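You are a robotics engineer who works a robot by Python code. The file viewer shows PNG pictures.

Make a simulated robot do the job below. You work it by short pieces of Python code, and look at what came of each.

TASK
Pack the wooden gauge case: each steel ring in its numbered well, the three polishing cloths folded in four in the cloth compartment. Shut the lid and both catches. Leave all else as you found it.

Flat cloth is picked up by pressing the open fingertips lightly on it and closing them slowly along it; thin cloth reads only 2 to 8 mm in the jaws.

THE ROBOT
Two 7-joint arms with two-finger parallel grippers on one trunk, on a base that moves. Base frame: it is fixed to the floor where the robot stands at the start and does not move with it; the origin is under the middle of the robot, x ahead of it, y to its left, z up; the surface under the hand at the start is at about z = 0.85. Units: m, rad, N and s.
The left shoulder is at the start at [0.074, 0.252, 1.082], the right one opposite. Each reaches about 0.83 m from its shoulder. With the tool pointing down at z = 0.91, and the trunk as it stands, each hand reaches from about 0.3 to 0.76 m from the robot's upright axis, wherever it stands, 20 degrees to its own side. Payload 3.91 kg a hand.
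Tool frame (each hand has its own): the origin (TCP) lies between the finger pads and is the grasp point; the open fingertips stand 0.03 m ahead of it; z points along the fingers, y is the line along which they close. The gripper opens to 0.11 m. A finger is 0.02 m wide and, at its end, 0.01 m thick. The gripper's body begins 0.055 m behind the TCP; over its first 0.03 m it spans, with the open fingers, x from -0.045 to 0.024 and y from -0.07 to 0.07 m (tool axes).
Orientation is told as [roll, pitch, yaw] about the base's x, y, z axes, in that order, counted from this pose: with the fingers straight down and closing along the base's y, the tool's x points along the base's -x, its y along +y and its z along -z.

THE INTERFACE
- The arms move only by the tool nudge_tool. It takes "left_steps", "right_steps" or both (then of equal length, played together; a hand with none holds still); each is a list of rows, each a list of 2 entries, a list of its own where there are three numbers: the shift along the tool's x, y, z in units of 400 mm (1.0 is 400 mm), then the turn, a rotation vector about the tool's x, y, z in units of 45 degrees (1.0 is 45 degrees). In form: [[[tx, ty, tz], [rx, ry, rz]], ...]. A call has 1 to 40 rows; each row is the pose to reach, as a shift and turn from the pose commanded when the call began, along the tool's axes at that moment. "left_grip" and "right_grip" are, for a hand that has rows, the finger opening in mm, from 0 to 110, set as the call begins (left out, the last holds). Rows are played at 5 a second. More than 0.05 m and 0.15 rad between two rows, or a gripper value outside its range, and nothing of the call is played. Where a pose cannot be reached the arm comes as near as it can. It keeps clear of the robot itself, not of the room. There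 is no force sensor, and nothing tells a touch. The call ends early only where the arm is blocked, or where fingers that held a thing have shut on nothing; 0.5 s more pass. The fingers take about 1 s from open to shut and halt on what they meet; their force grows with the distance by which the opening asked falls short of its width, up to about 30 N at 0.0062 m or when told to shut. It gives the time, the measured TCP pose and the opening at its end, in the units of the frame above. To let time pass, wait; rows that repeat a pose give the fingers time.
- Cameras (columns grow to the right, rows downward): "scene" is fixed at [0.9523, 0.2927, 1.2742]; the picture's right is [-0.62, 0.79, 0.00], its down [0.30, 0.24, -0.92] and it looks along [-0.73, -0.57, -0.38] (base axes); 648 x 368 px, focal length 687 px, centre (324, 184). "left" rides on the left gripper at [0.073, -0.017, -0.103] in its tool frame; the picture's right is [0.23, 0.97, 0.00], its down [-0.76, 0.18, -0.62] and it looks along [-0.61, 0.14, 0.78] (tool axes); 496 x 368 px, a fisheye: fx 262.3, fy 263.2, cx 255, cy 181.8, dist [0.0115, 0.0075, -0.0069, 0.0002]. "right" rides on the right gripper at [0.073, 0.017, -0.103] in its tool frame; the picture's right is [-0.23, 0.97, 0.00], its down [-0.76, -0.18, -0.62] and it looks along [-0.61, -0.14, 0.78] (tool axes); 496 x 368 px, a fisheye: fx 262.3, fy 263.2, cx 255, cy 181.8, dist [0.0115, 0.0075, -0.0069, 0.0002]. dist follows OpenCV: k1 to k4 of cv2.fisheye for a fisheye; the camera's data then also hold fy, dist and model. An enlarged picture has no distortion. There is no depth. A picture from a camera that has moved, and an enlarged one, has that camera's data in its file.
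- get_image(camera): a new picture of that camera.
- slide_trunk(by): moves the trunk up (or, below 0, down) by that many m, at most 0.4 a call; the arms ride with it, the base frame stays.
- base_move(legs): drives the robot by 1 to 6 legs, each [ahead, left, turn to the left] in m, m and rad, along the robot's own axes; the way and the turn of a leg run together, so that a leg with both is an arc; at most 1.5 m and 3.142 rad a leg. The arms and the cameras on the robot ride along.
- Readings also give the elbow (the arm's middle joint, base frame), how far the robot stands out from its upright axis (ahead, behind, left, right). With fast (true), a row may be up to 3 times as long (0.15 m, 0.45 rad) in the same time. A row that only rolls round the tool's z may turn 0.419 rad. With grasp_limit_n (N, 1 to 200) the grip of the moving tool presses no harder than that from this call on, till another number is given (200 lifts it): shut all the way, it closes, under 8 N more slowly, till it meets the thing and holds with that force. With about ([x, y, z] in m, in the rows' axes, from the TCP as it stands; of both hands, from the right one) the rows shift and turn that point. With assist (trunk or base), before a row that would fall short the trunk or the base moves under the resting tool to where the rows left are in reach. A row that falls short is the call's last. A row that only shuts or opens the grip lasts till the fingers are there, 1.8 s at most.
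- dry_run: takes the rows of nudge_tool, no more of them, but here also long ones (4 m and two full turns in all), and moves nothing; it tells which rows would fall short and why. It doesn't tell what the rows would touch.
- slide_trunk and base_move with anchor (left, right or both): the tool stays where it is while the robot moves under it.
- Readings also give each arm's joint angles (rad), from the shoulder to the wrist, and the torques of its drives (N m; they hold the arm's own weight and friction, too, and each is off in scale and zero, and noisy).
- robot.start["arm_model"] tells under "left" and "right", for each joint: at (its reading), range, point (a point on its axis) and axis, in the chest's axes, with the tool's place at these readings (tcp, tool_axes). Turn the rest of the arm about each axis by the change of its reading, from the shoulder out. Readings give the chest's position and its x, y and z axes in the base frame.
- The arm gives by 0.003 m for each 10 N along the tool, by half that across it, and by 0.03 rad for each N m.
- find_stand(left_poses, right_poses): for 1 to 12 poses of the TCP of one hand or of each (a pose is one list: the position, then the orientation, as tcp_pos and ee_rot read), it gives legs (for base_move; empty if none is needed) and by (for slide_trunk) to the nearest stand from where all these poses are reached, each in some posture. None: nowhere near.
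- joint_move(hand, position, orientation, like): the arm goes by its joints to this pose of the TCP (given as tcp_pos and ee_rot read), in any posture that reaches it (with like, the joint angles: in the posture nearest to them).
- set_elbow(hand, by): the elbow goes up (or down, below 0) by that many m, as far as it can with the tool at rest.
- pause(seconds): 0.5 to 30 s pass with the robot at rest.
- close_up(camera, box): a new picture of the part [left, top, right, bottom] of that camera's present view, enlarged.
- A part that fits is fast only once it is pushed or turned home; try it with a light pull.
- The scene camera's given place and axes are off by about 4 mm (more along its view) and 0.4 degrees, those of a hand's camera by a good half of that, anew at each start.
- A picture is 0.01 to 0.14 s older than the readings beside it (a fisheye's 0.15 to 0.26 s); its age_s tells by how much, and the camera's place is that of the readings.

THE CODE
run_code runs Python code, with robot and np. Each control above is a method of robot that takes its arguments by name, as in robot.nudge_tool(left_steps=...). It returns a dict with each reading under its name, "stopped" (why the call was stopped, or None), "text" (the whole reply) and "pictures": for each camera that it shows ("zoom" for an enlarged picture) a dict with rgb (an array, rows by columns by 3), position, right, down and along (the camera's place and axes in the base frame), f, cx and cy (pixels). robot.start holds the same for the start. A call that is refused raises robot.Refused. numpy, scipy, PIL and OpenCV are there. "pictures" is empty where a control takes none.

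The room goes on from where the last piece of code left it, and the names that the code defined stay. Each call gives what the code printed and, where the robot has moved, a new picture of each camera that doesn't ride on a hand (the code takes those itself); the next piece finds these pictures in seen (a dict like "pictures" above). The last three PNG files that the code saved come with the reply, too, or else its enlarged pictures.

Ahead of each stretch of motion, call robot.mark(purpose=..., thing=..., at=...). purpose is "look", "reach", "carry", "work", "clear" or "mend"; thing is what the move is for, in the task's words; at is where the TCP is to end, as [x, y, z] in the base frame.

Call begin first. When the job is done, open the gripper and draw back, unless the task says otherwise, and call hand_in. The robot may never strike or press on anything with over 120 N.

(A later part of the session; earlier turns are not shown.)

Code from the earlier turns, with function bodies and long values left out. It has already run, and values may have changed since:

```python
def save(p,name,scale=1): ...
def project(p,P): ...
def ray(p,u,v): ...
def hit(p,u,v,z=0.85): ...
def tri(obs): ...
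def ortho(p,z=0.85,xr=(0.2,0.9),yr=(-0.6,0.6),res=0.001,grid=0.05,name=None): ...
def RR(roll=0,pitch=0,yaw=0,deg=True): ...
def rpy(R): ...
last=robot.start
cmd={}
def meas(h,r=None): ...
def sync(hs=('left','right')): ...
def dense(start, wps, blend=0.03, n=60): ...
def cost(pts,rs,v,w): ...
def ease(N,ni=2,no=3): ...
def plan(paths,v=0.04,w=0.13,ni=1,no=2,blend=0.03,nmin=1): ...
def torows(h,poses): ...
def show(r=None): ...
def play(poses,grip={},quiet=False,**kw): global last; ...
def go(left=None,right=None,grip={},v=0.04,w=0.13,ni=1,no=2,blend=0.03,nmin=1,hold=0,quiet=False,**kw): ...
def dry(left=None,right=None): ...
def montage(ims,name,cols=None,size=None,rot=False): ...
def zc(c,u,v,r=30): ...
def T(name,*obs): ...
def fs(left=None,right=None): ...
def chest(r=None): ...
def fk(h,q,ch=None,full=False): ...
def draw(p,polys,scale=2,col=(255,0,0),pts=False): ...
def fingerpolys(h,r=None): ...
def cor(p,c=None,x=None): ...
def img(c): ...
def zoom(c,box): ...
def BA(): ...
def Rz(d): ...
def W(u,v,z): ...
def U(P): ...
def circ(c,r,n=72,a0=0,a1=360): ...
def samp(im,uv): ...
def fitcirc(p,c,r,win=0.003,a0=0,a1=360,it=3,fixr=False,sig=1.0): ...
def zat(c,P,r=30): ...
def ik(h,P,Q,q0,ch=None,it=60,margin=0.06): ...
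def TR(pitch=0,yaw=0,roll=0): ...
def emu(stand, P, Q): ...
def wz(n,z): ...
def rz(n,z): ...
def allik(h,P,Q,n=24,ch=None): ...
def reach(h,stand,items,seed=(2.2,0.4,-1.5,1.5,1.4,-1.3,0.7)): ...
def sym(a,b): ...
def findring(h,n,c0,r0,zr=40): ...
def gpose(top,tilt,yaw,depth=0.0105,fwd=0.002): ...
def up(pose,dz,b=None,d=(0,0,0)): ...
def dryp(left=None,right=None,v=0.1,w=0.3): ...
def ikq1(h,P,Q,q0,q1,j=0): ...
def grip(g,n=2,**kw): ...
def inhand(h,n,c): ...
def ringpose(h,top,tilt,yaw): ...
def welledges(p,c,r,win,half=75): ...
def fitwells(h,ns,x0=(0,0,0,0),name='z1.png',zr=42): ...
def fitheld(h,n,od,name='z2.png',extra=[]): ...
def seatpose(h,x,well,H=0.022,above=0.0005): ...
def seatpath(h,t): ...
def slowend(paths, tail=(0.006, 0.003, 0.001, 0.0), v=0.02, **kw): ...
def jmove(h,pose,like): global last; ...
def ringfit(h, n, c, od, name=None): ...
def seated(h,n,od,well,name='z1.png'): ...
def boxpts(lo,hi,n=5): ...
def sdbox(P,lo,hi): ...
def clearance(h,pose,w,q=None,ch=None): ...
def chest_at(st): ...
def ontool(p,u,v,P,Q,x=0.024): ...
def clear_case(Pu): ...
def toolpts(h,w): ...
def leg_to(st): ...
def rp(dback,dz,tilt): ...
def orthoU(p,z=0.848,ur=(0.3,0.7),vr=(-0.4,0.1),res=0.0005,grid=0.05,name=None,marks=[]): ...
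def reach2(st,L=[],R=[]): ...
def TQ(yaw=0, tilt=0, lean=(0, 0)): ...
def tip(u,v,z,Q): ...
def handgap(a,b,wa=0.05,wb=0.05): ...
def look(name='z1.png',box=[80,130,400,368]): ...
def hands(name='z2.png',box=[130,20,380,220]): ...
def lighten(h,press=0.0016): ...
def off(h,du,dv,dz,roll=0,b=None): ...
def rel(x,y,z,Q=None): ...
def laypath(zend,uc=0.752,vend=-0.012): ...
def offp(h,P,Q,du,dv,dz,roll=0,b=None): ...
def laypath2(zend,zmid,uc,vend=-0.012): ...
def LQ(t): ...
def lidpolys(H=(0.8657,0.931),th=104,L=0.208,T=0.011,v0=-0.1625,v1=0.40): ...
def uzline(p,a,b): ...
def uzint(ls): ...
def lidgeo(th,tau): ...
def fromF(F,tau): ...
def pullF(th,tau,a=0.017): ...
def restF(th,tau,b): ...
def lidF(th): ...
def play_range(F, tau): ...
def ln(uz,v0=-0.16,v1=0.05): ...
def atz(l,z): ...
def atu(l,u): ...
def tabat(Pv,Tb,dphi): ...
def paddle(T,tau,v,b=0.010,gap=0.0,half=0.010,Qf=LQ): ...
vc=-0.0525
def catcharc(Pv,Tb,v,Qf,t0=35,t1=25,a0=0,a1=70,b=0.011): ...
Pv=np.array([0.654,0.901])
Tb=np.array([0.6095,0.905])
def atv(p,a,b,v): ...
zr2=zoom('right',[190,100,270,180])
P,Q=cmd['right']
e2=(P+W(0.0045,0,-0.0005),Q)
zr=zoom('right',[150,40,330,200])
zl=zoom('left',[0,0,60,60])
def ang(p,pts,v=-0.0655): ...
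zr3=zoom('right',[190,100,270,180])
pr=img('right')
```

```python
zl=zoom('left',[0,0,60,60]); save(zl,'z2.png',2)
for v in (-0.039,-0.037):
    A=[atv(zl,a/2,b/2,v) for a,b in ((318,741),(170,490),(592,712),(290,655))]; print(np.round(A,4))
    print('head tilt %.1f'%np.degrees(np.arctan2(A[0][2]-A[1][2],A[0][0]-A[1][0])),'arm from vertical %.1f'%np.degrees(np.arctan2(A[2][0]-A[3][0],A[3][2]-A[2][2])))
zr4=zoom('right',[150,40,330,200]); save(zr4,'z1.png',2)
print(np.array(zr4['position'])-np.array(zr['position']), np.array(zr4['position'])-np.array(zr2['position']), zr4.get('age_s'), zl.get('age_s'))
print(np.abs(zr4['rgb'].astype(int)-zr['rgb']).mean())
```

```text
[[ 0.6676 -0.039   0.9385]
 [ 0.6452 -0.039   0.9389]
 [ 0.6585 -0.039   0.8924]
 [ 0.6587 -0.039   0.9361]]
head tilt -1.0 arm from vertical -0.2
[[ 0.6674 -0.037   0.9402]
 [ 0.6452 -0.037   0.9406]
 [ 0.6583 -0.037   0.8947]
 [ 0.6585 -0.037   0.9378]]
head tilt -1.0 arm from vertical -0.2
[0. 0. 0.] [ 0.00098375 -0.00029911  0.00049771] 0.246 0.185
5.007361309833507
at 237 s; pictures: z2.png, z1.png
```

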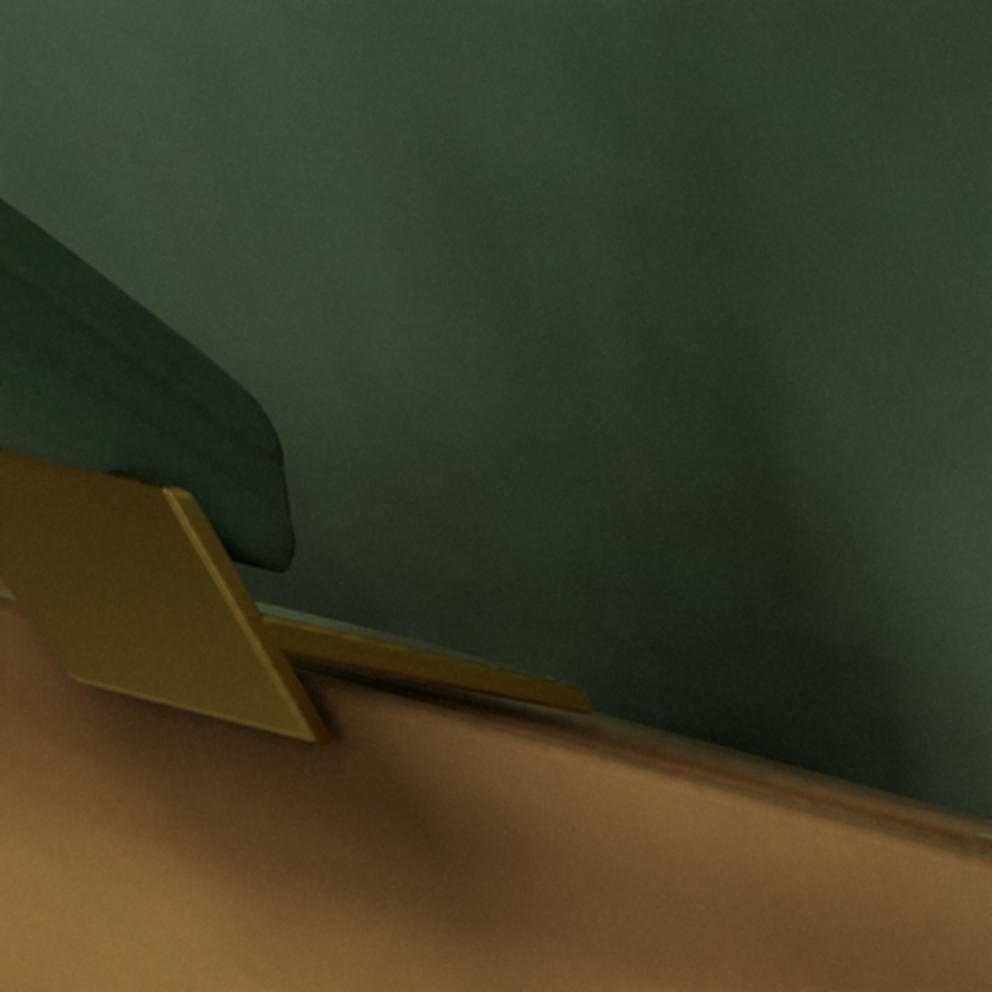

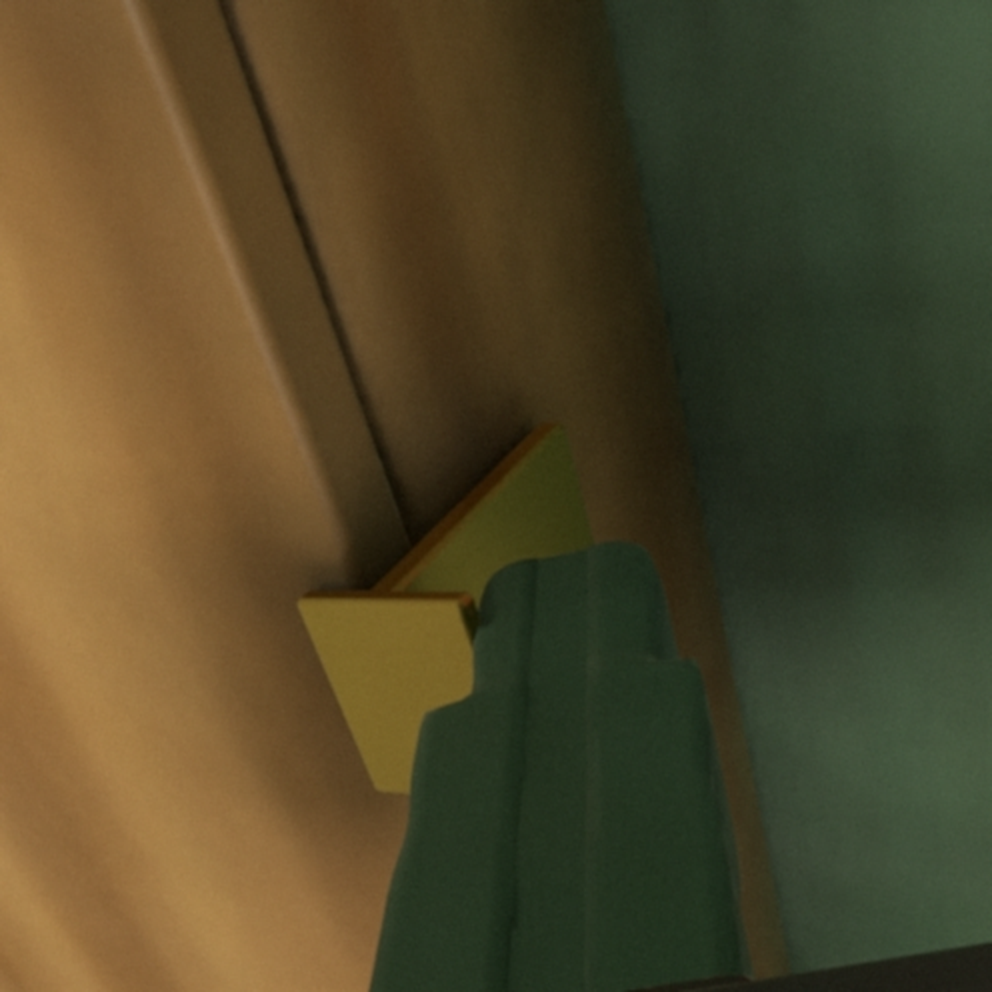

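```python
zl=zoom('left',[430,25,496,115]); save(zl,'z2.png',2)
Qi=TQ(-16,0); ci=U(np.array([0.6469,0.2762,0.9998])+Qi@np.array([0.073,-0.017,-0.103])); print('idle cam',ci)
def oldline(u,z): o=ci[[0,2]]; d=np.array([u,z])-o; return o,d/np.linalg.norm(d)
print(np.round(project(zl,np.array([W(0.6095,0.272,0.905),W(0.6095,0.300,0.905),W(0.619,0.272,0.926),W(0.619,0.30,0.926),W(0.656,0.272,0.902),W(0.656,0.30,0.902)]))*2))
LQL=lambda t:TQ(0,t)
vL=0.286
for t0 in (35,30):
    preL=paddle(Tb+np.array([-0.001,-0.010]),t0,vL,Qf=LQL); print(np.round(preL[1][:,2],3),U(preL[0]+0.03*preL[1][:,2]))
    A=(preL[0]-0.055*preL[1][:,2],preL[1],0.02)
    pL=[tip(0.715,0.145,0.972,TQ(0,2))+(0.02,),tip(0.60,0.262,0.962,LQL(t0-6))+(0.03,),A,preL]
    print(t0,dryp(left=pL+catcharc(Pv,Tb,vL,LQL,t0=t0),v=0.04))
holdR=tip(0.72,0.05,0.935,LQ(0))
pR=[tip(0.627,vc,0.934,LQ(25))+(0.006,),tip(0.626,vc+0.003,0.968,LQ(22))+(0.02,),tip(0.715,0.045,0.975,LQ(2))+(0.02,),up(holdR,0.014)]
print(dryp(right=pR+[holdR],v=0.04))
```

```text
idle cam [0.51425257 0.38811699 1.1028    ]
[[575. 299.]
 [793. 379.]
 [694. 429.]
 [927. 511.]
 [178. 772.]
 [364. 825.]]
[ 0.565 -0.1   -0.819] [0.60604424 0.286      0.88107272]
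35 left hand would fall short: row 7 (row 7: joint 4 at its end (1 is at the shoulder); short by 0.004 m and 0.0 rad; another posture of the arm reaches the last pose; with assist the robot looks for a place from which the rows are in reach)
[ 0.492 -0.087 -0.866] [0.60483975 0.286      0.88133975]
30 every row is in reach
every row is in reach
at 237 s; pictures: scene, z2.png
```

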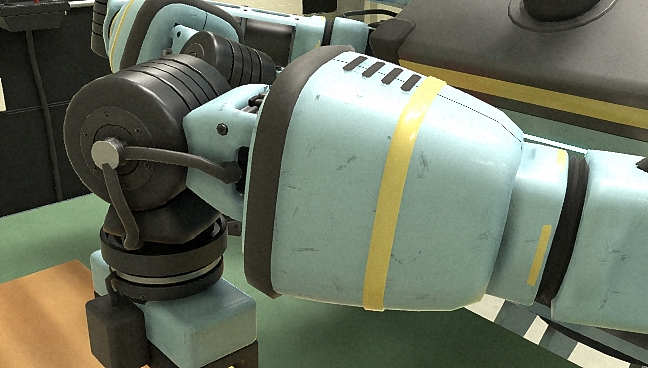

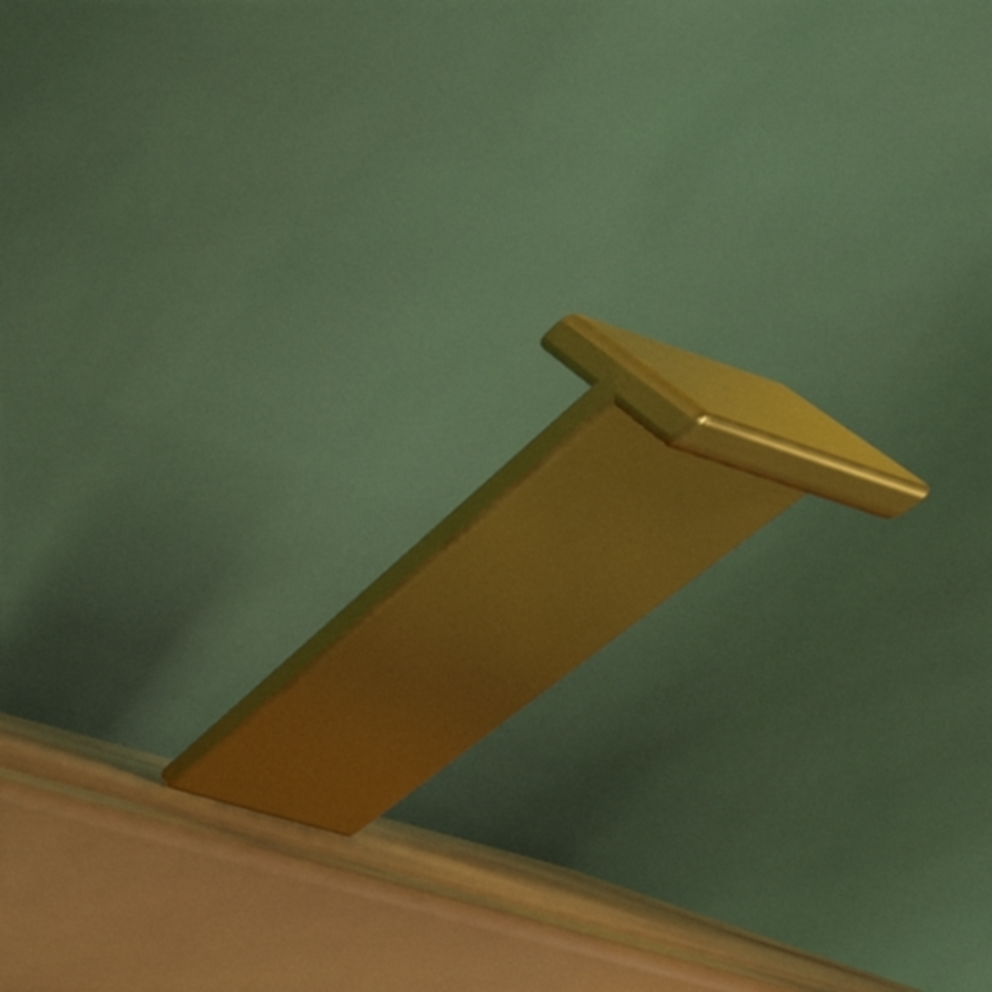

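```python
def tri2(rays):
    A=np.zeros((3,3)); b=np.zeros(3)
    for o,d in rays: d=d/np.linalg.norm(d); M=np.eye(3)-np.outer(d,d); A+=M; b+=M@o
    return np.linalg.solve(A,b)
oz=U(np.array(zl['position']))
for nm,old,(a,b) in (('tabR',(0.6125,0.2718,0.898),(574,315)),('hookR',(0.6199,0.2722,0.919),(705,418)),('hookL',(0.6201,0.3002,0.919),(926,487)),('pivR',(0.6622,0.2721,0.894),(172,785))):
    print(nm,np.round(tri2([(ci,np.array(old)-ci),(oz,U(ray(zl,a/2,b/2)))]),4))
TbL=np.array([0.6100,0.9040]); PvL=np.array([0.6545,0.900])
preL=paddle(TbL+np.array([-0.0015,-0.009]),30,vL,Qf=LQL)
A=(preL[0]-0.050*preL[1][:,2],preL[1],0.02)
pL=[tip(0.716,0.142,0.972,TQ(0,2))+(0.02,),tip(0.60,0.262,0.965,LQL(22))+(0.03,),A,preL]
poL=plan({'left':pL},v=0.035,ni=2,no=3)['left']
poR=plan({'right':pR},v=0.035,ni=2,no=2,nmin=len(poL)-3)['right']+[up(holdR,d) for d in (0.007,0.002,0.0)]
print(len(poL),len(poR))
headL=np.array([W(u,v,z) for u,z in np.linspace([0.610,0.904],[0.619,0.926],8) for v in np.linspace(0.272,0.300,8)])
headR=np.array([W(u,v,z) for u in np.linspace(0.6423,0.664,8) for z in (0.9425,0.9455) for v in np.linspace(-0.066,-0.039,8)])
def fgap(H,P,Q):
    X=(H-P)@Q; dx=np.maximum(np.abs(X[:,0])-0.010,0); hy=np.where(X[:,2]<0.008,0.015,0.009); dy=np.maximum(np.abs(X[:,1])-hy,0); dz=np.maximum(X[:,2]-0.03,0)
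    return np.sqrt(dx**2+dy**2+dz**2).min()*1000
for i,(a,b) in enumerate(zip(poL,poR)):
    print(i,np.round(U(a[0]+0.03*a[1][:,2]),3),'%.1f'%fgap(headL,*a),'|',np.round(U(b[0]+0.03*b[1][:,2]),3),'%.1f'%fgap(headR,*b),'hands %.3f'%handgap(a,b,0.0,0.0))
print(robot.dry_run(left_steps=torows('left',poL),right_steps=torows('right',poR))['text'])
```

```text
tabR [0.6101 0.2748 0.9032]
hookR [0.6175 0.2749 0.9233]
hookL [0.6173 0.302  0.9229]
pivR [0.658  0.2751 0.8995]
12 12
0 [0.719 0.137 0.942] 155.8 | [ 0.636 -0.053  0.932] 1.2 hands 0.109
1 [0.715 0.142 0.963] 153.3 | [ 0.627 -0.051  0.946] 8.4 hands 0.114
2 [0.696 0.162 0.971] 128.6 | [ 0.634 -0.041  0.968] 23.7 hands 0.110
3 [0.675 0.185 0.969] 99.9 | [ 0.653 -0.021  0.97 ] 23.4 hands 0.091
4 [0.653 0.207 0.968] 73.0 | [ 0.672 -0.     0.971] 37.4 hands 0.089
5 [0.632 0.229 0.967] 50.9 | [0.692 0.02  0.973] 58.6 hands 0.111
6 [0.611 0.251 0.964] 40.6 | [0.71  0.04  0.973] 83.0 hands 0.137
7 [0.593 0.271 0.95 ] 32.9 | [0.718 0.048 0.958] 90.4 hands 0.163
8 [0.585 0.284 0.924] 25.2 | [0.72  0.05  0.949] 92.0 hands 0.184
9 [0.593 0.286 0.902] 9.2 | [0.72  0.05  0.942] 91.9 hands 0.184
10 [0.601 0.286 0.888] 5.8 | [0.72  0.05  0.937] 91.9 hands 0.183
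11 [0.605 0.286 0.881] 5.8 | [0.72  0.05  0.935] 91.9 hands 0.182
every row is in reach
at 237 s; pictures: scene
```

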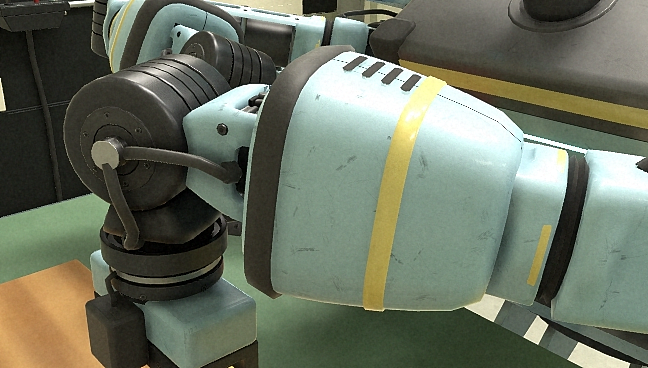

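```python
vL=0.287
preL=paddle(TbL+np.array([-0.0015,-0.0095]),30,vL,Qf=LQL)
A=(preL[0]-0.050*preL[1][:,2],preL[1],0.02)
pL=[tip(0.716,0.142,0.972,TQ(0,2))+(0.02,),tip(0.60,0.262,0.965,LQL(22))+(0.03,),A,preL]
poL=[cmd['left']]+plan({'left':pL},v=0.035,ni=2,no=3)['left']
first=[tip(0.634,vc,0.931,LQ(25)),tip(0.621,vc,0.939,LQ(25))]
keep=cmd['right']; cmd['right']=first[-1]
rest=plan({'right':[tip(0.623,vc+0.004,0.970,LQ(21))+(0.015,),tip(0.715,0.045,0.975,LQ(2))+(0.02,),up(holdR,0.014)]},v=0.035,ni=0,no=2,nmin=len(poL)-5)['right']
cmd['right']=keep
poR=first+rest+[up(holdR,d) for d in (0.007,0.002,0.0)]
print(len(poL),len(poR))
gR=[round(fgap(headR,*b),1) for b in poR]; gL=[round(fgap(headL,*a),1) for a in poL]; print(gR,gL,min(handgap(a,b,0.0,0.0) for a,b in zip(poL,poR)))
print([np.round(U(b[0]+0.03*b[1][:,2]),3).tolist() for b in poR[:6]])
t=robot.dry_run(left_steps=torows('left',poL),right_steps=torows('right',poR))['text']; print(t)
assert len(poL)==len(poR) and 'every row' in t and min(gR[1:])>10
robot.mark(purpose='reach',thing='left catch (the right hand holds the lid down)',at=[float(x) for x in preL[0]])
play({'left':poL,'right':poR})
save(img('right'),'r.png',2)
zl=zoom('left',[170,60,350,220]); save(zl,'z2.png',2)
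```

```text
13 13
[np.float64(3.4), np.float64(13.1), np.float64(24.2), np.float64(24.6), np.float64(28.9), np.float64(43.0), np.float64(63.0), np.float64(84.8), np.float64(90.5), np.float64(92.0), np.float64(91.9), np.float64(91.9), np.float64(91.9)] [np.float64(157.2), np.float64(155.8), np.float64(153.3), np.float64(128.4), np.float64(99.7), np.float64(72.7), np.float64(50.7), np.float64(40.4), np.float64(32.6), np.float64(25.1), np.float64(9.1), np.float64(6.0), np.float64(6.0)] 0.08198336181499996
[[0.634, -0.053, 0.931], [0.621, -0.053, 0.939], [0.624, -0.048, 0.964], [0.64, -0.031, 0.971], [0.658, -0.013, 0.972], [0.676, 0.006, 0.972]]
every row is in reach
left [0.629  0.1799 0.9065] [  0.1 -30.2 -10.2] w 0.0 err [-1.7 -0.3 -0.3] q [ 2.13  0.83 -1.64  2.4   1.01 -1.51  1.56]
right [ 0.7179 -0.0754  0.9751] [-0.5  0.  80.1] w 0.0 err [ 0.2  0.4 10.1] q [ 2.29  0.3  -1.59  1.36  1.72 -1.63 -0.48]
t 240.1 stopped None trunk [-0.345, 0.169] base [0.1618, 0.0767, -0.143]
at 240 s; pictures: scene, r.png, z2.png
```

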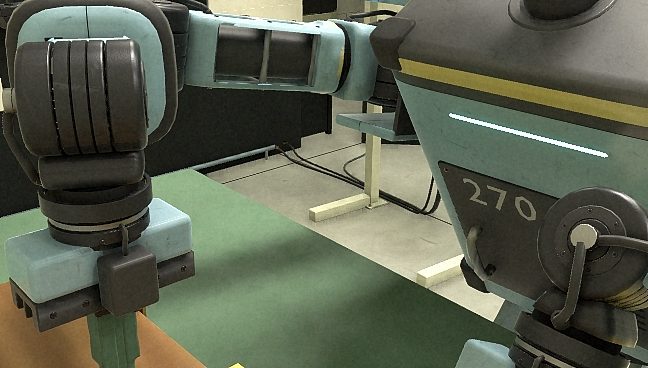

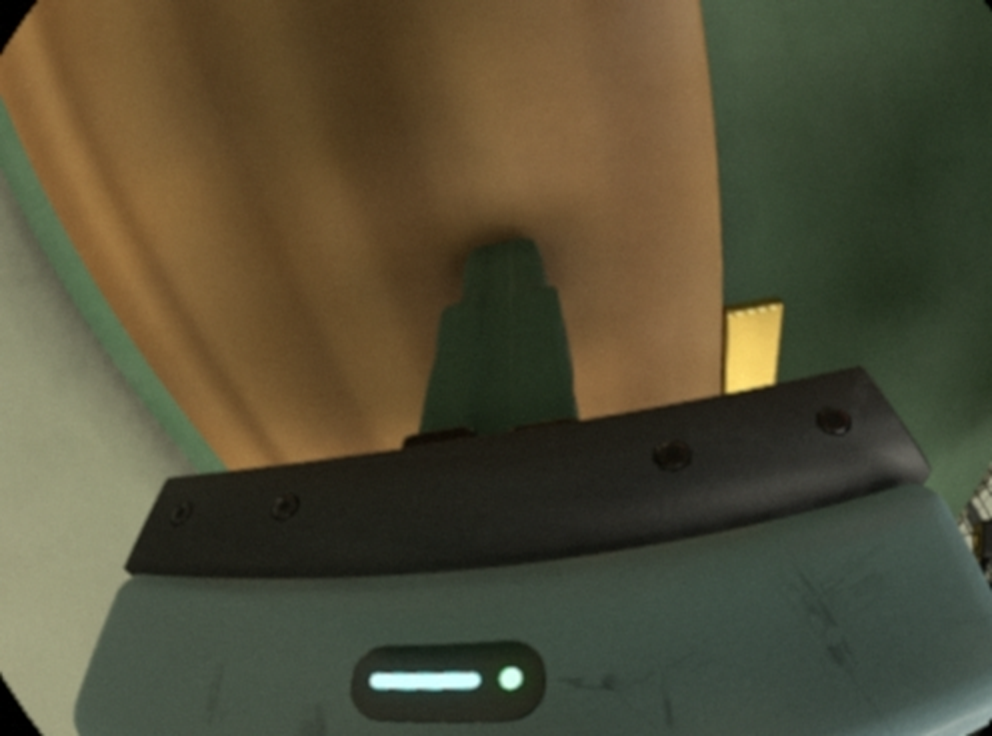

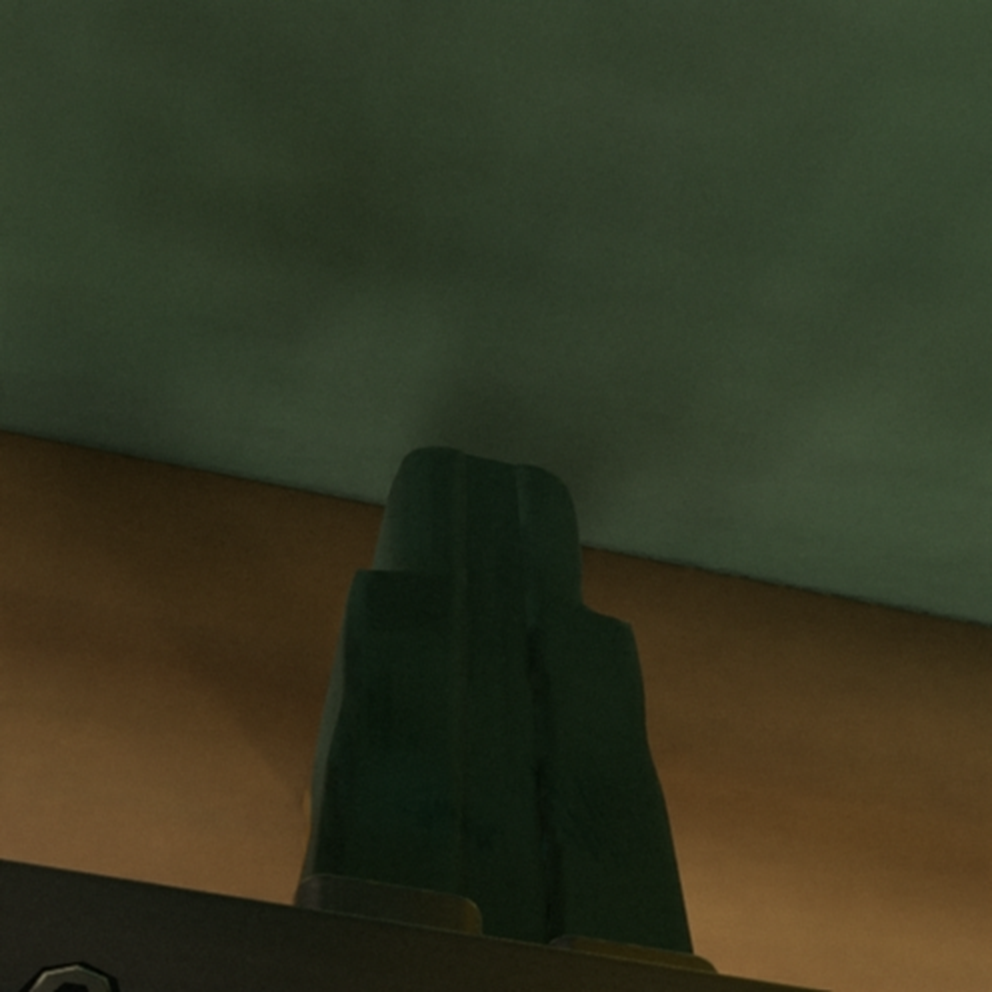

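```python
arc=catcharc(PvL,TbL,vL,LQL,t0=30,t1=25,a0=3)
endL=(arc[-1][0]+W(0.0045,0,0),arc[-1][1])
robot.mark(purpose='work',thing='left catch',at=[float(x) for x in endL[0]])
go(left=arc+[endL],v=0.009,ni=1,no=3,blend=0.002,hold=1)
print(U(meas('left')[0])-U(cmd['left'][0]), U(meas('left')[0]+0.03*meas('left')[1][:,2]))
save(img('right'),'r.png',2)
zl=zoom('left',[170,60,350,220]); save(zl,'z2.png',2)
```

```text
left [0.6634 0.174  0.9556] [  0.1 -24.1 -10.4] w 0.0 err [-7.3  0.8 -0.6] q [ 2.23  0.79 -1.55  2.2   1.29 -1.52  1.37]
right [ 0.7178 -0.0754  0.9751] [-0.8  0.  80.1] w 0.0 err [ 0.1  0.4 10.1] q [ 2.29  0.3  -1.59  1.36  1.72 -1.63 -0.49]
t 242.6 stopped None trunk [-0.345, 0.169] base [0.1617, 0.0768, -0.142]
[-0.00733937 -0.00044525 -0.00057807] [0.63536681 0.28650546 0.92821959]
at 243 s; pictures: scene, r.png, z2.png
```

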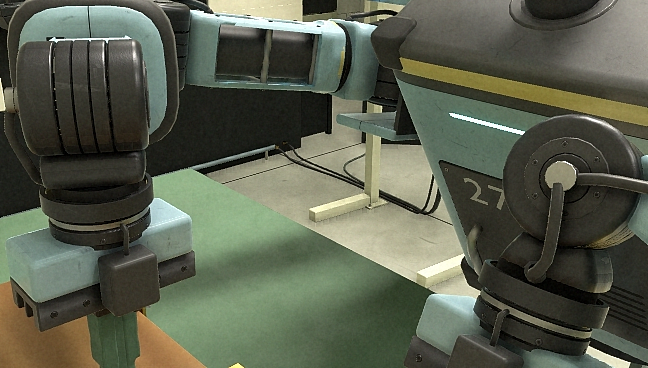

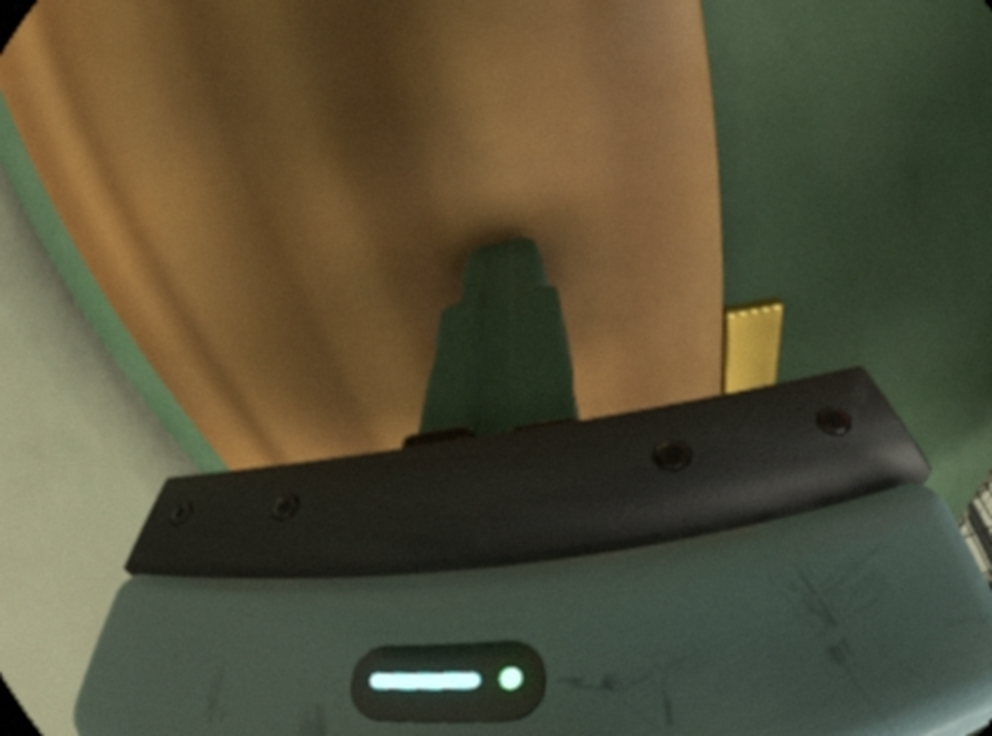

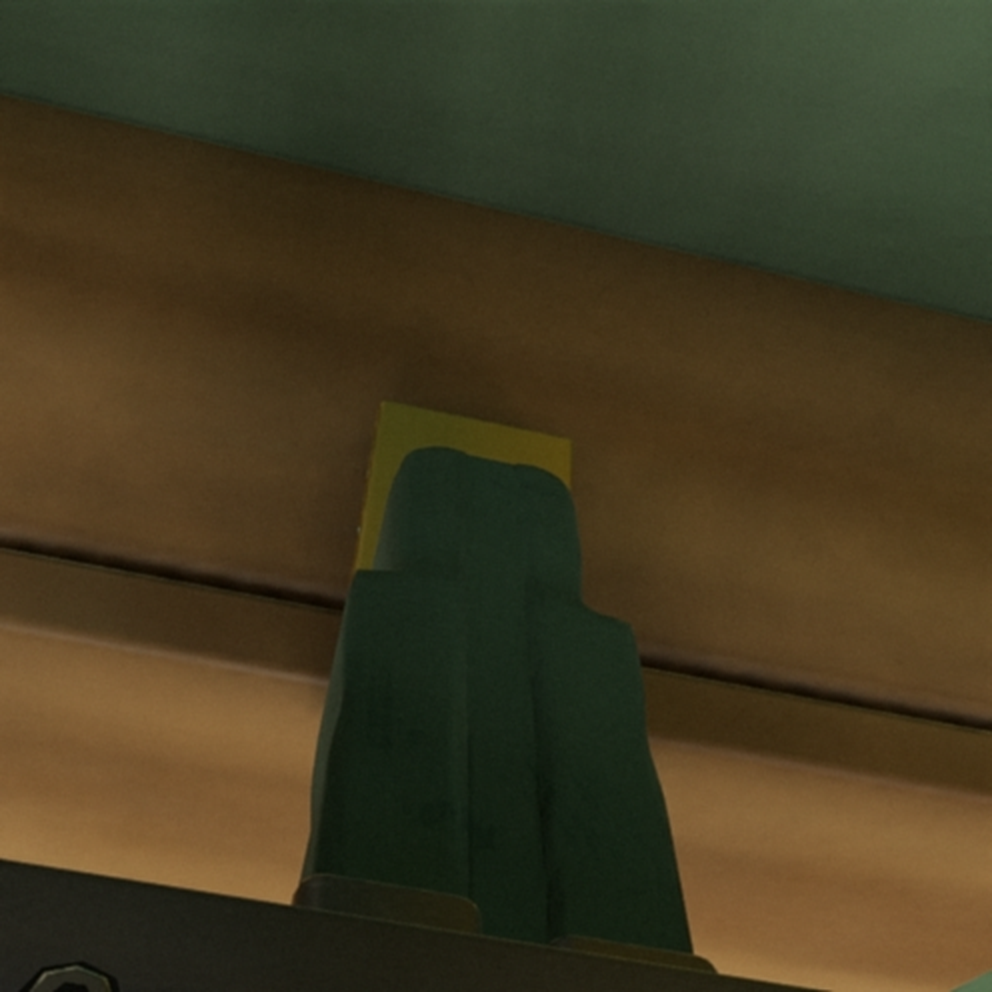

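```python
zl=zoom('left',[170,60,350,220]); save(zl,'z2.png',2)
lb=uzline(zl,470/2,203/2); lp=uzline(zl,478/2,421/2); ls_=uzline(zl,480/2,634/2); lt_=uzline(zl,480/2,702/2)
print('cam',lb[0])
for z in (0.848,0.851,0.854): print('bottom',atz(lb,z))
for u in (0.650,0.653,0.656): print(u,'arm foot',atu(lp,u-0.004),'seam',atu(ls_,u+0.001),'top',atu(lt_,u+0.001))
# width of the arm's foot gives its distance
a,b=ray(zl,385/2,402/2),ray(zl,571/2,440/2); ang_=np.arccos(a@b/np.linalg.norm(a)/np.linalg.norm(b))
for w in (0.027,0.028): print('foot by width',w,lp[0]+lp[1]*w/ang_)
print(meas('left')[0],last['left_joint torques'])
zl5=zoom('left',[215,110,295,200]); save(zl5,'z1.png',2)
```

```text
cam [0.51428746 1.01835267]
bottom [0.65753105 0.848     ]
bottom [0.65500846 0.851     ]
bottom [0.65248586 0.854     ]
0.65 arm foot [0.646     0.9021108] seam [0.651      0.93178585] top [0.651      0.94148335]
0.653 arm foot [0.649      0.89946318] seam [0.654      0.92988624] top [0.654      0.93979654]
0.656 arm foot [0.652      0.89681555] seam [0.657      0.92798664] top [0.657      0.93810974]
foot by width 0.027 [0.65601974 0.89326796]
foot by width 0.028 [0.66126909 0.88863519]
[0.6634 0.174  0.9556] [18.66, 0.01, 11.0, -6.67, -4.0, 1.14, -0.04]
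at 243 s; pictures: z2.png, z1.png
```

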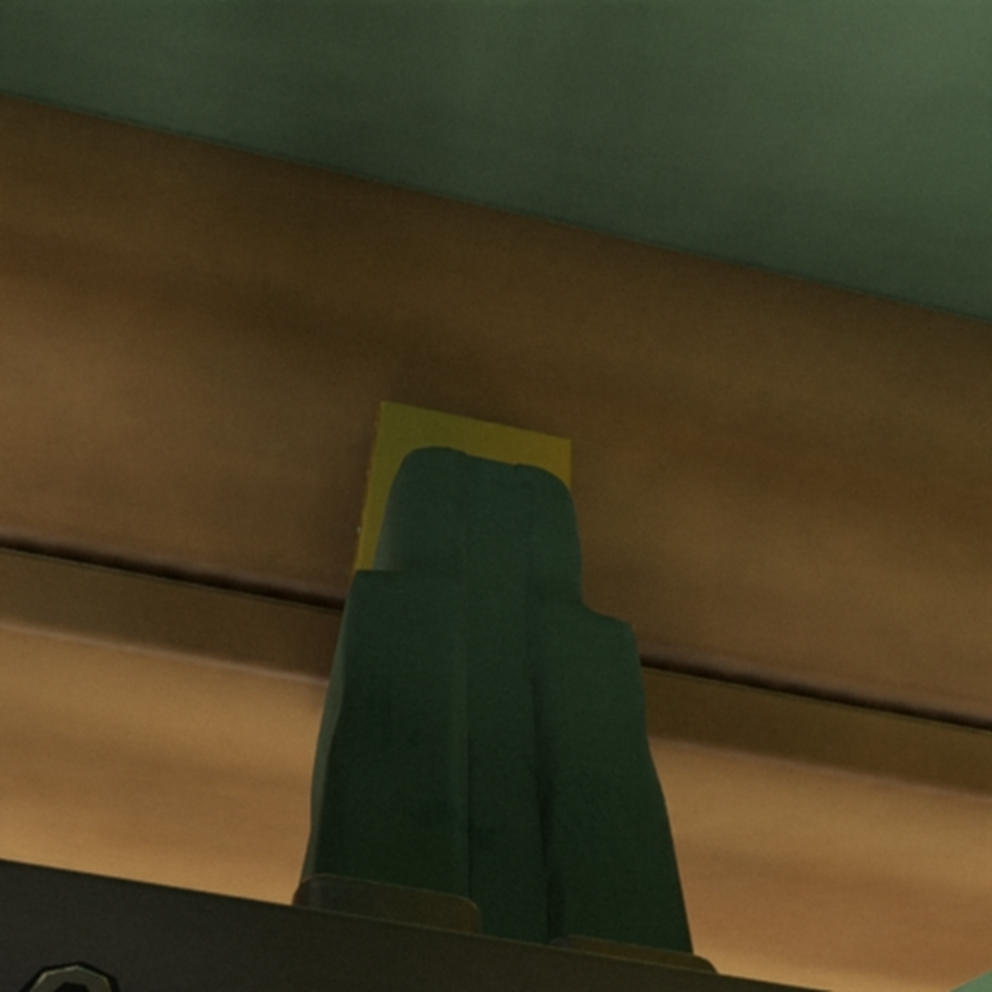

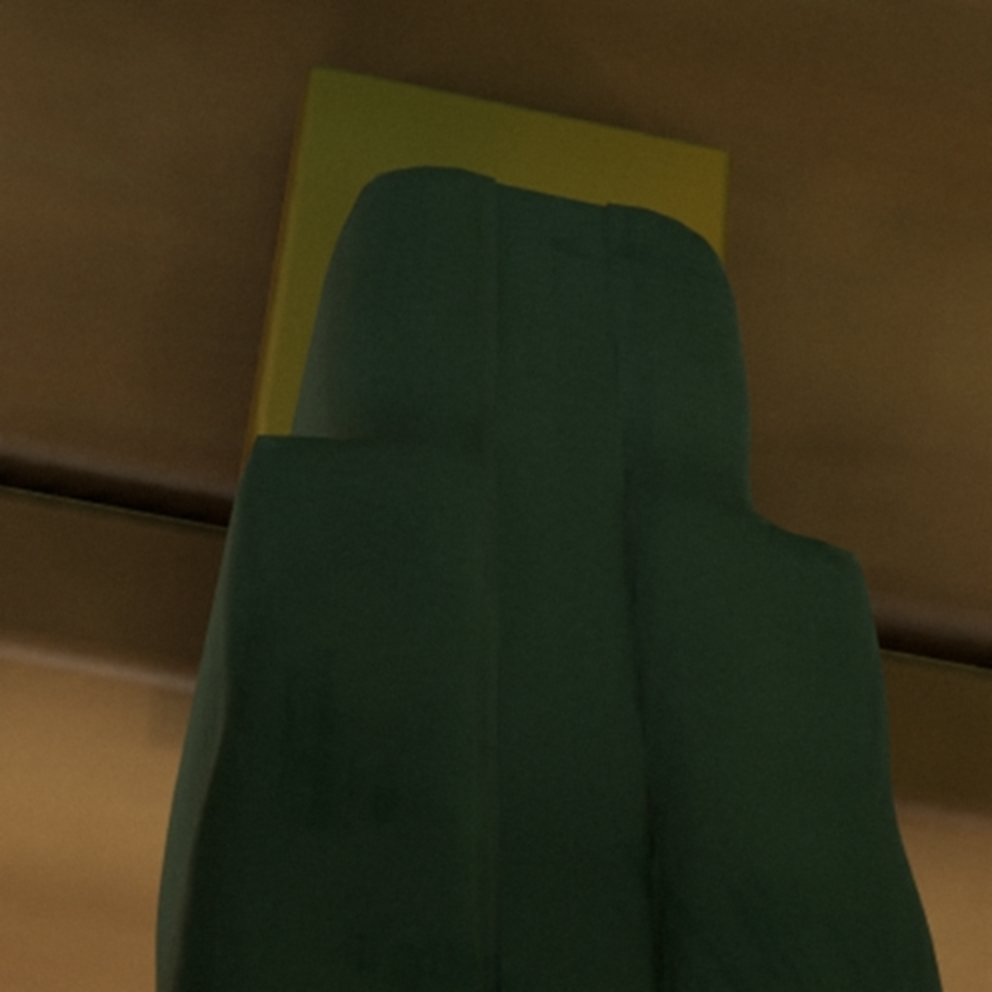

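```python
poL=[tip(0.631,vL,0.929,LQL(25)),tip(0.616,vL+0.003,0.936,LQL(25)),tip(0.603,vL+0.016,0.948,LQL(24)),tip(0.596,vL+0.034,0.958,LQL(22)),tip(0.593,vL+0.045,0.963,LQL(21))]
poR=[cmd['right'],up(holdR,0.006),up(holdR,0.020),tip(0.715,0.046,0.972,LQ(0)),tip(0.710,0.042,0.982,LQ(0))]
print([round(fgap(np.array([W(0.640,v,0.9415) for v in np.linspace(0.273,0.301,8)]),*a),1) for a in poL])
t=robot.dry_run(left_steps=torows('left',poL),right_steps=torows('right',poR))['text']; print(t); assert 'every row' in t
robot.mark(purpose='clear',thing='left catch and lid',at=[float(x) for x in poL[-1][0]])
play({'left':poL,'right':poR})
save(img('left'),'l.png',2)
zl=zat('left',W(0.652,vL,0.925),45); save(zl,'z2.png',2)
```

```text
[np.float64(3.4), np.float64(15.0), np.float64(29.8), np.float64(41.7), np.float64(50.3)]
every row is in reach
left [0.6306 0.2255 0.9914] [ -0.1 -21.  -10.1] w 0.0 err [-0.5 -0.3  0.4] q [ 2.29  0.96 -1.46  2.31  1.47 -1.6   1.31]
right [ 0.7067 -0.0832  1.0124] [-0.2  0.1 80. ] w 0.0 err [ 0.2 -1.3  0.4] q [ 2.36  0.33 -1.58  1.39  1.78 -1.68 -0.48]
t 243.9 stopped None trunk [-0.345, 0.169] base [0.1618, 0.0767, -0.143]
at 244 s; pictures: scene, l.png, z2.png
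```

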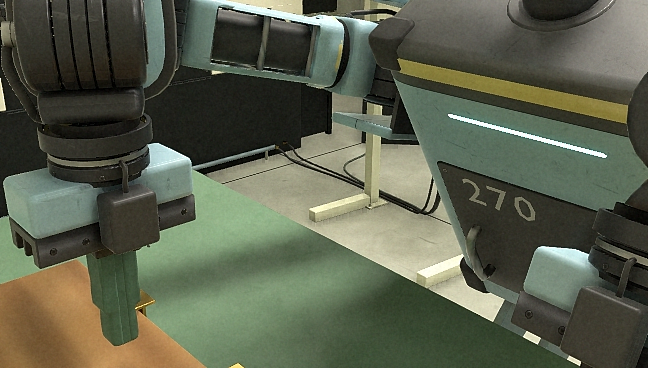

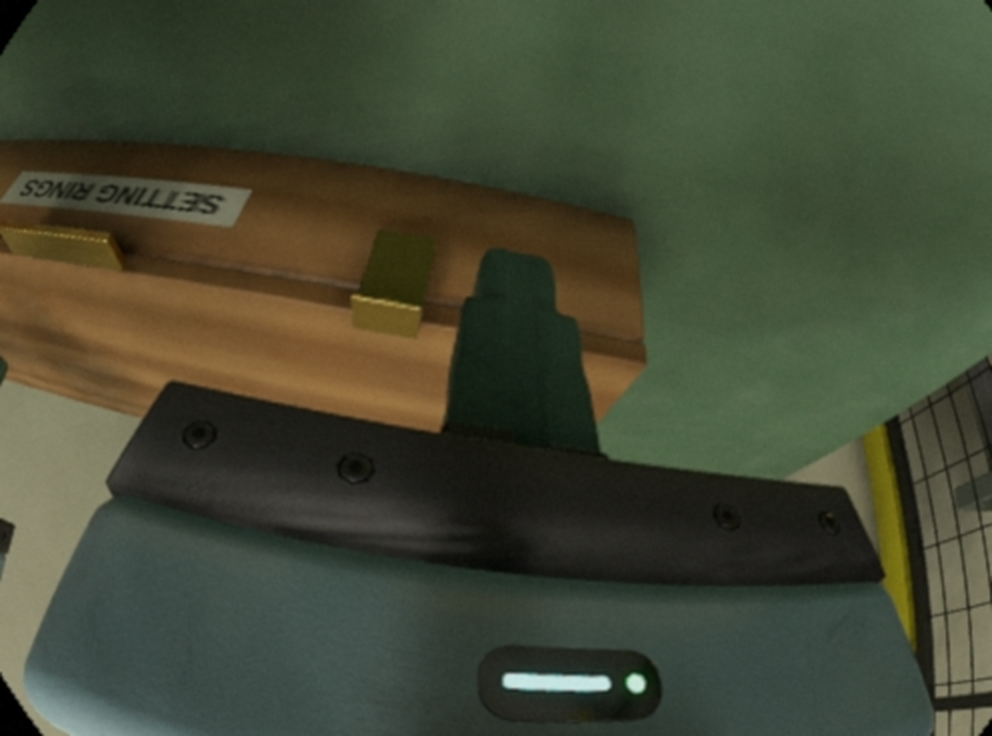

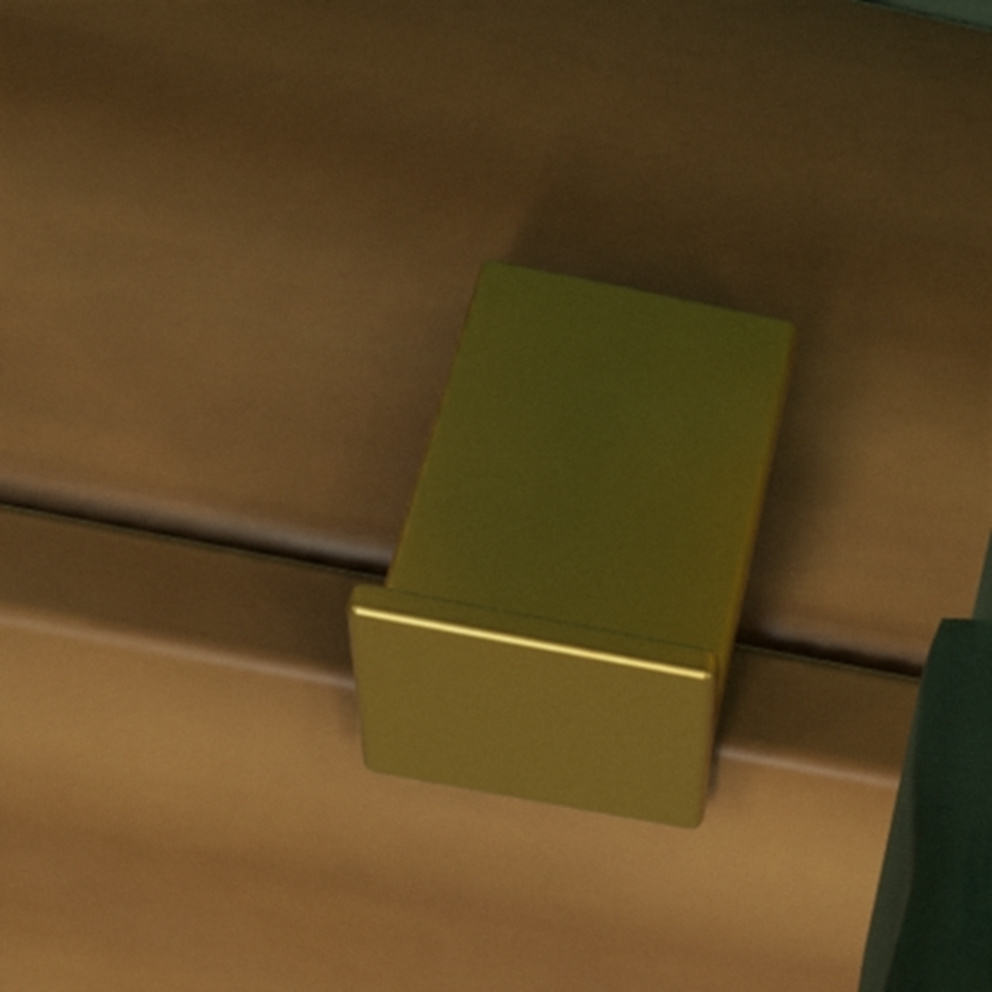

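```python
from scipy.optimize import least_squares
zl=zat('left',W(0.652,vL,0.925),45); save(zl,'z2.png',2)
px=np.array([(485,262),(796,323),(354,609),(709,676),(366,769),(702,828)])/2
def model(x,La=0.0455,Lt=0.0224,oh=0.0105,w=0.0278):
    u,z,v,a,yaw=x[:5]; e=np.array([-np.sin(a),np.cos(a)]); n=np.array([np.cos(a),np.sin(a)])
    f=np.array([u,z]); t=f+La*e-oh*n; h=t+Lt*n
    return np.array([W(p[0]+s*w/2*yaw,v+s*w/2,p[1]) for p in (f,t,h) for s in (-1,1)])
for La,Lt,oh in ((0.0455,0.0224,0.0105),(0.046,0.022,0.010),(0.045,0.023,0.011)):
    r=least_squares(lambda x:(project(zl,model(x,La,Lt,oh))-px).ravel(),[0.651,0.898,0.287,0,0]); print(np.round(r.x[:3],4),'open by %.1f deg'%np.degrees(r.x[3]),'rms %.2f'%np.sqrt(np.mean(r.fun**2)))
r=least_squares(lambda x:(project(zl,model(x,*x[5:8]))-px).ravel(),[0.651,0.898,0.287,0,0,0.0455,0.0224,0.0105]); print(np.round(r.x,4),'open by %.1f deg'%np.degrees(r.x[3]),'rms %.2f'%np.sqrt(np.mean(r.fun**2)))
print('lid edge',atz(uzline(zl,760/2,758/2),0.940),'hook tip seen on lid',atz(uzline(zl,700/2,828/2),0.940))
zs=zoom('scene',[110,275,190,335]); save(zs,'z1.png',1.8)
```

```text
[0.6528 0.8973 0.2911] open by -1.4 deg rms 1.63
[0.6535 0.8966 0.291 ] open by -0.5 deg rms 1.48
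[0.6522 0.8979 0.2911] open by -2.4 deg rms 1.73
[ 0.6556  0.8945  0.2908 -0.0024 -0.0158  0.0469  0.0226  0.0101] open by -0.1 deg rms 1.09
lid edge [0.65777173 0.94      ] hook tip seen on lid [0.67030953 0.94      ]
at 244 s; pictures: z2.png, z1.png
```

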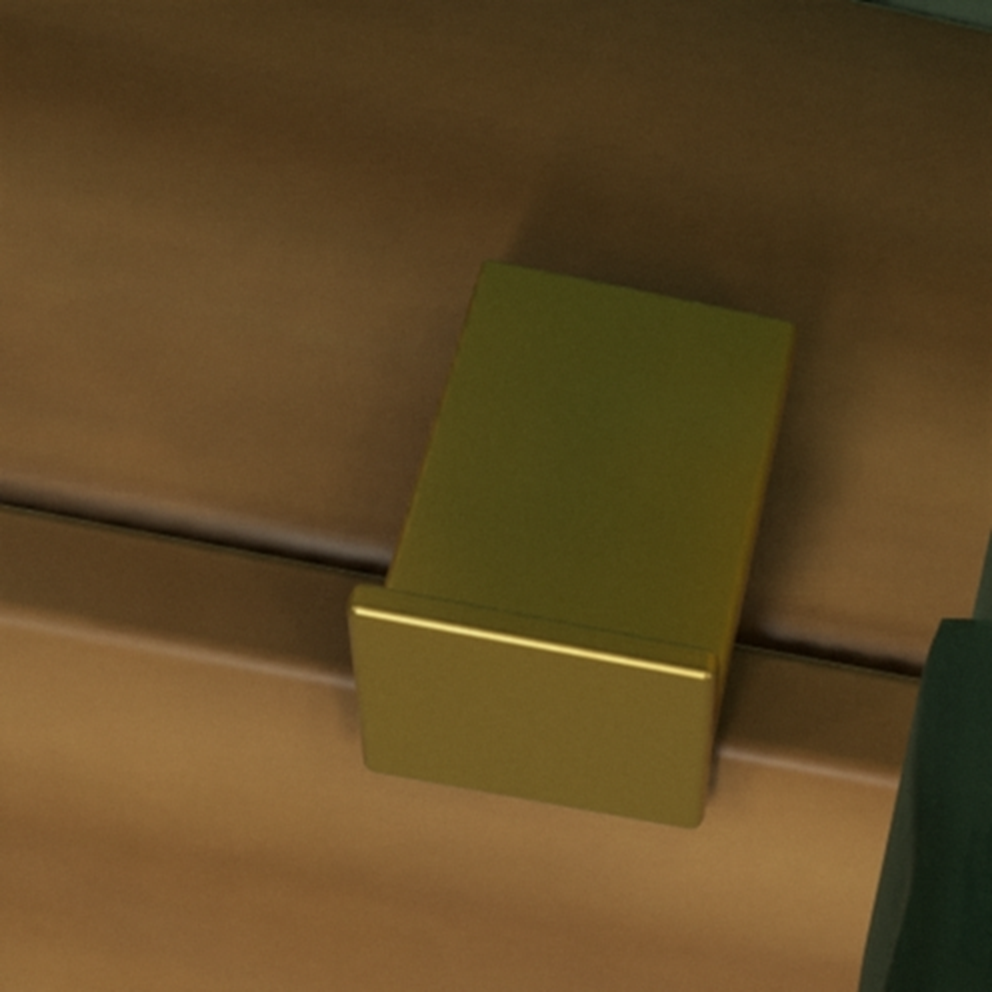

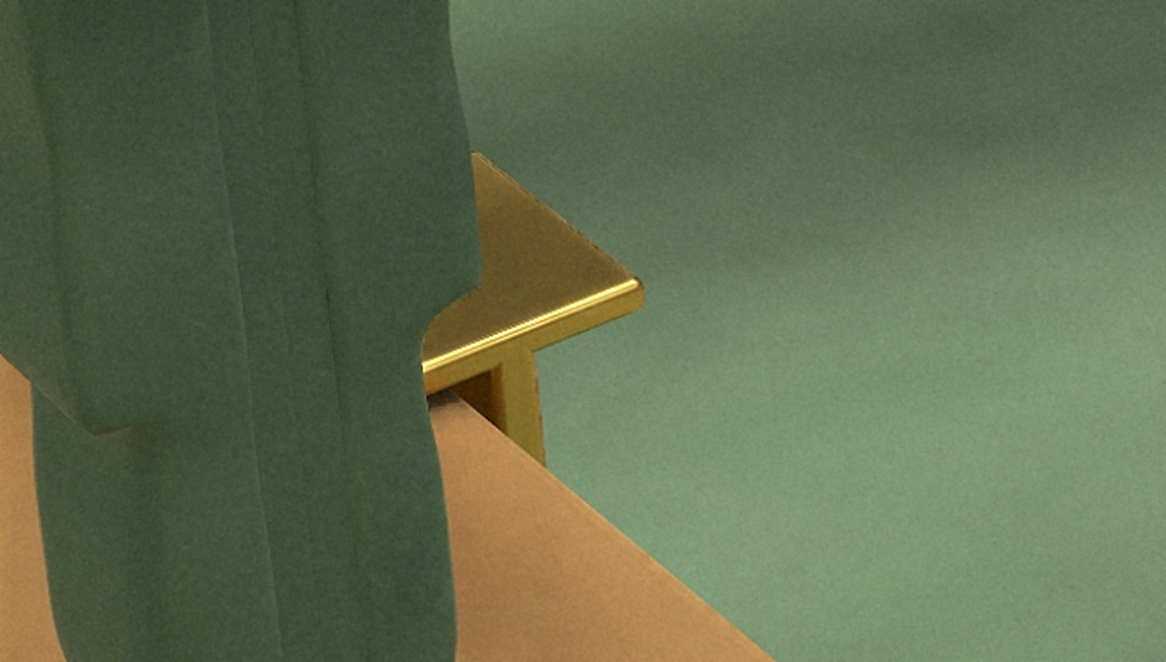

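```python
fL=tip(0.555,0.365,1.02,TQ(0,8)); fR=tip(0.56,-0.13,1.03,LQ(6))
t=dryp(left=[fL],right=[fR],v=0.04); print(t); assert 'every row' in t
robot.mark(purpose='clear',thing='gauge case',at=[float(x) for x in fR[0]])
go(left=[fL],right=[fR],grip={'left':80,'right':80},v=0.04,ni=2,no=2)
save(img('left'),'l.png',2); save(img('right'),'r.png',2)
zs=zoom('scene',[100,275,180,335]); save(zs,'z1.png',1.8)
```

```text
every row is in reach
left [0.6063 0.2635 1.05  ] [ -0.2  -7.9 -10.2] w 0.0804 err [ 0.5 -0.3  0.3] q [ 2.43  1.01 -1.39  2.18  1.84 -1.78  1.18]
right [ 0.5262 -0.2254  1.0598] [-5.9 -0.1 80. ] w 0.08 err [ 0.4 -0.7 -0. ] q [ 2.51  1.   -1.45  2.17  1.91 -1.78 -0.33]
t 246.0 stopped None trunk [-0.345, 0.169] base [0.1618, 0.0767, -0.143]
at 246 s; pictures: scene, l.png, r.png, z1.png
```

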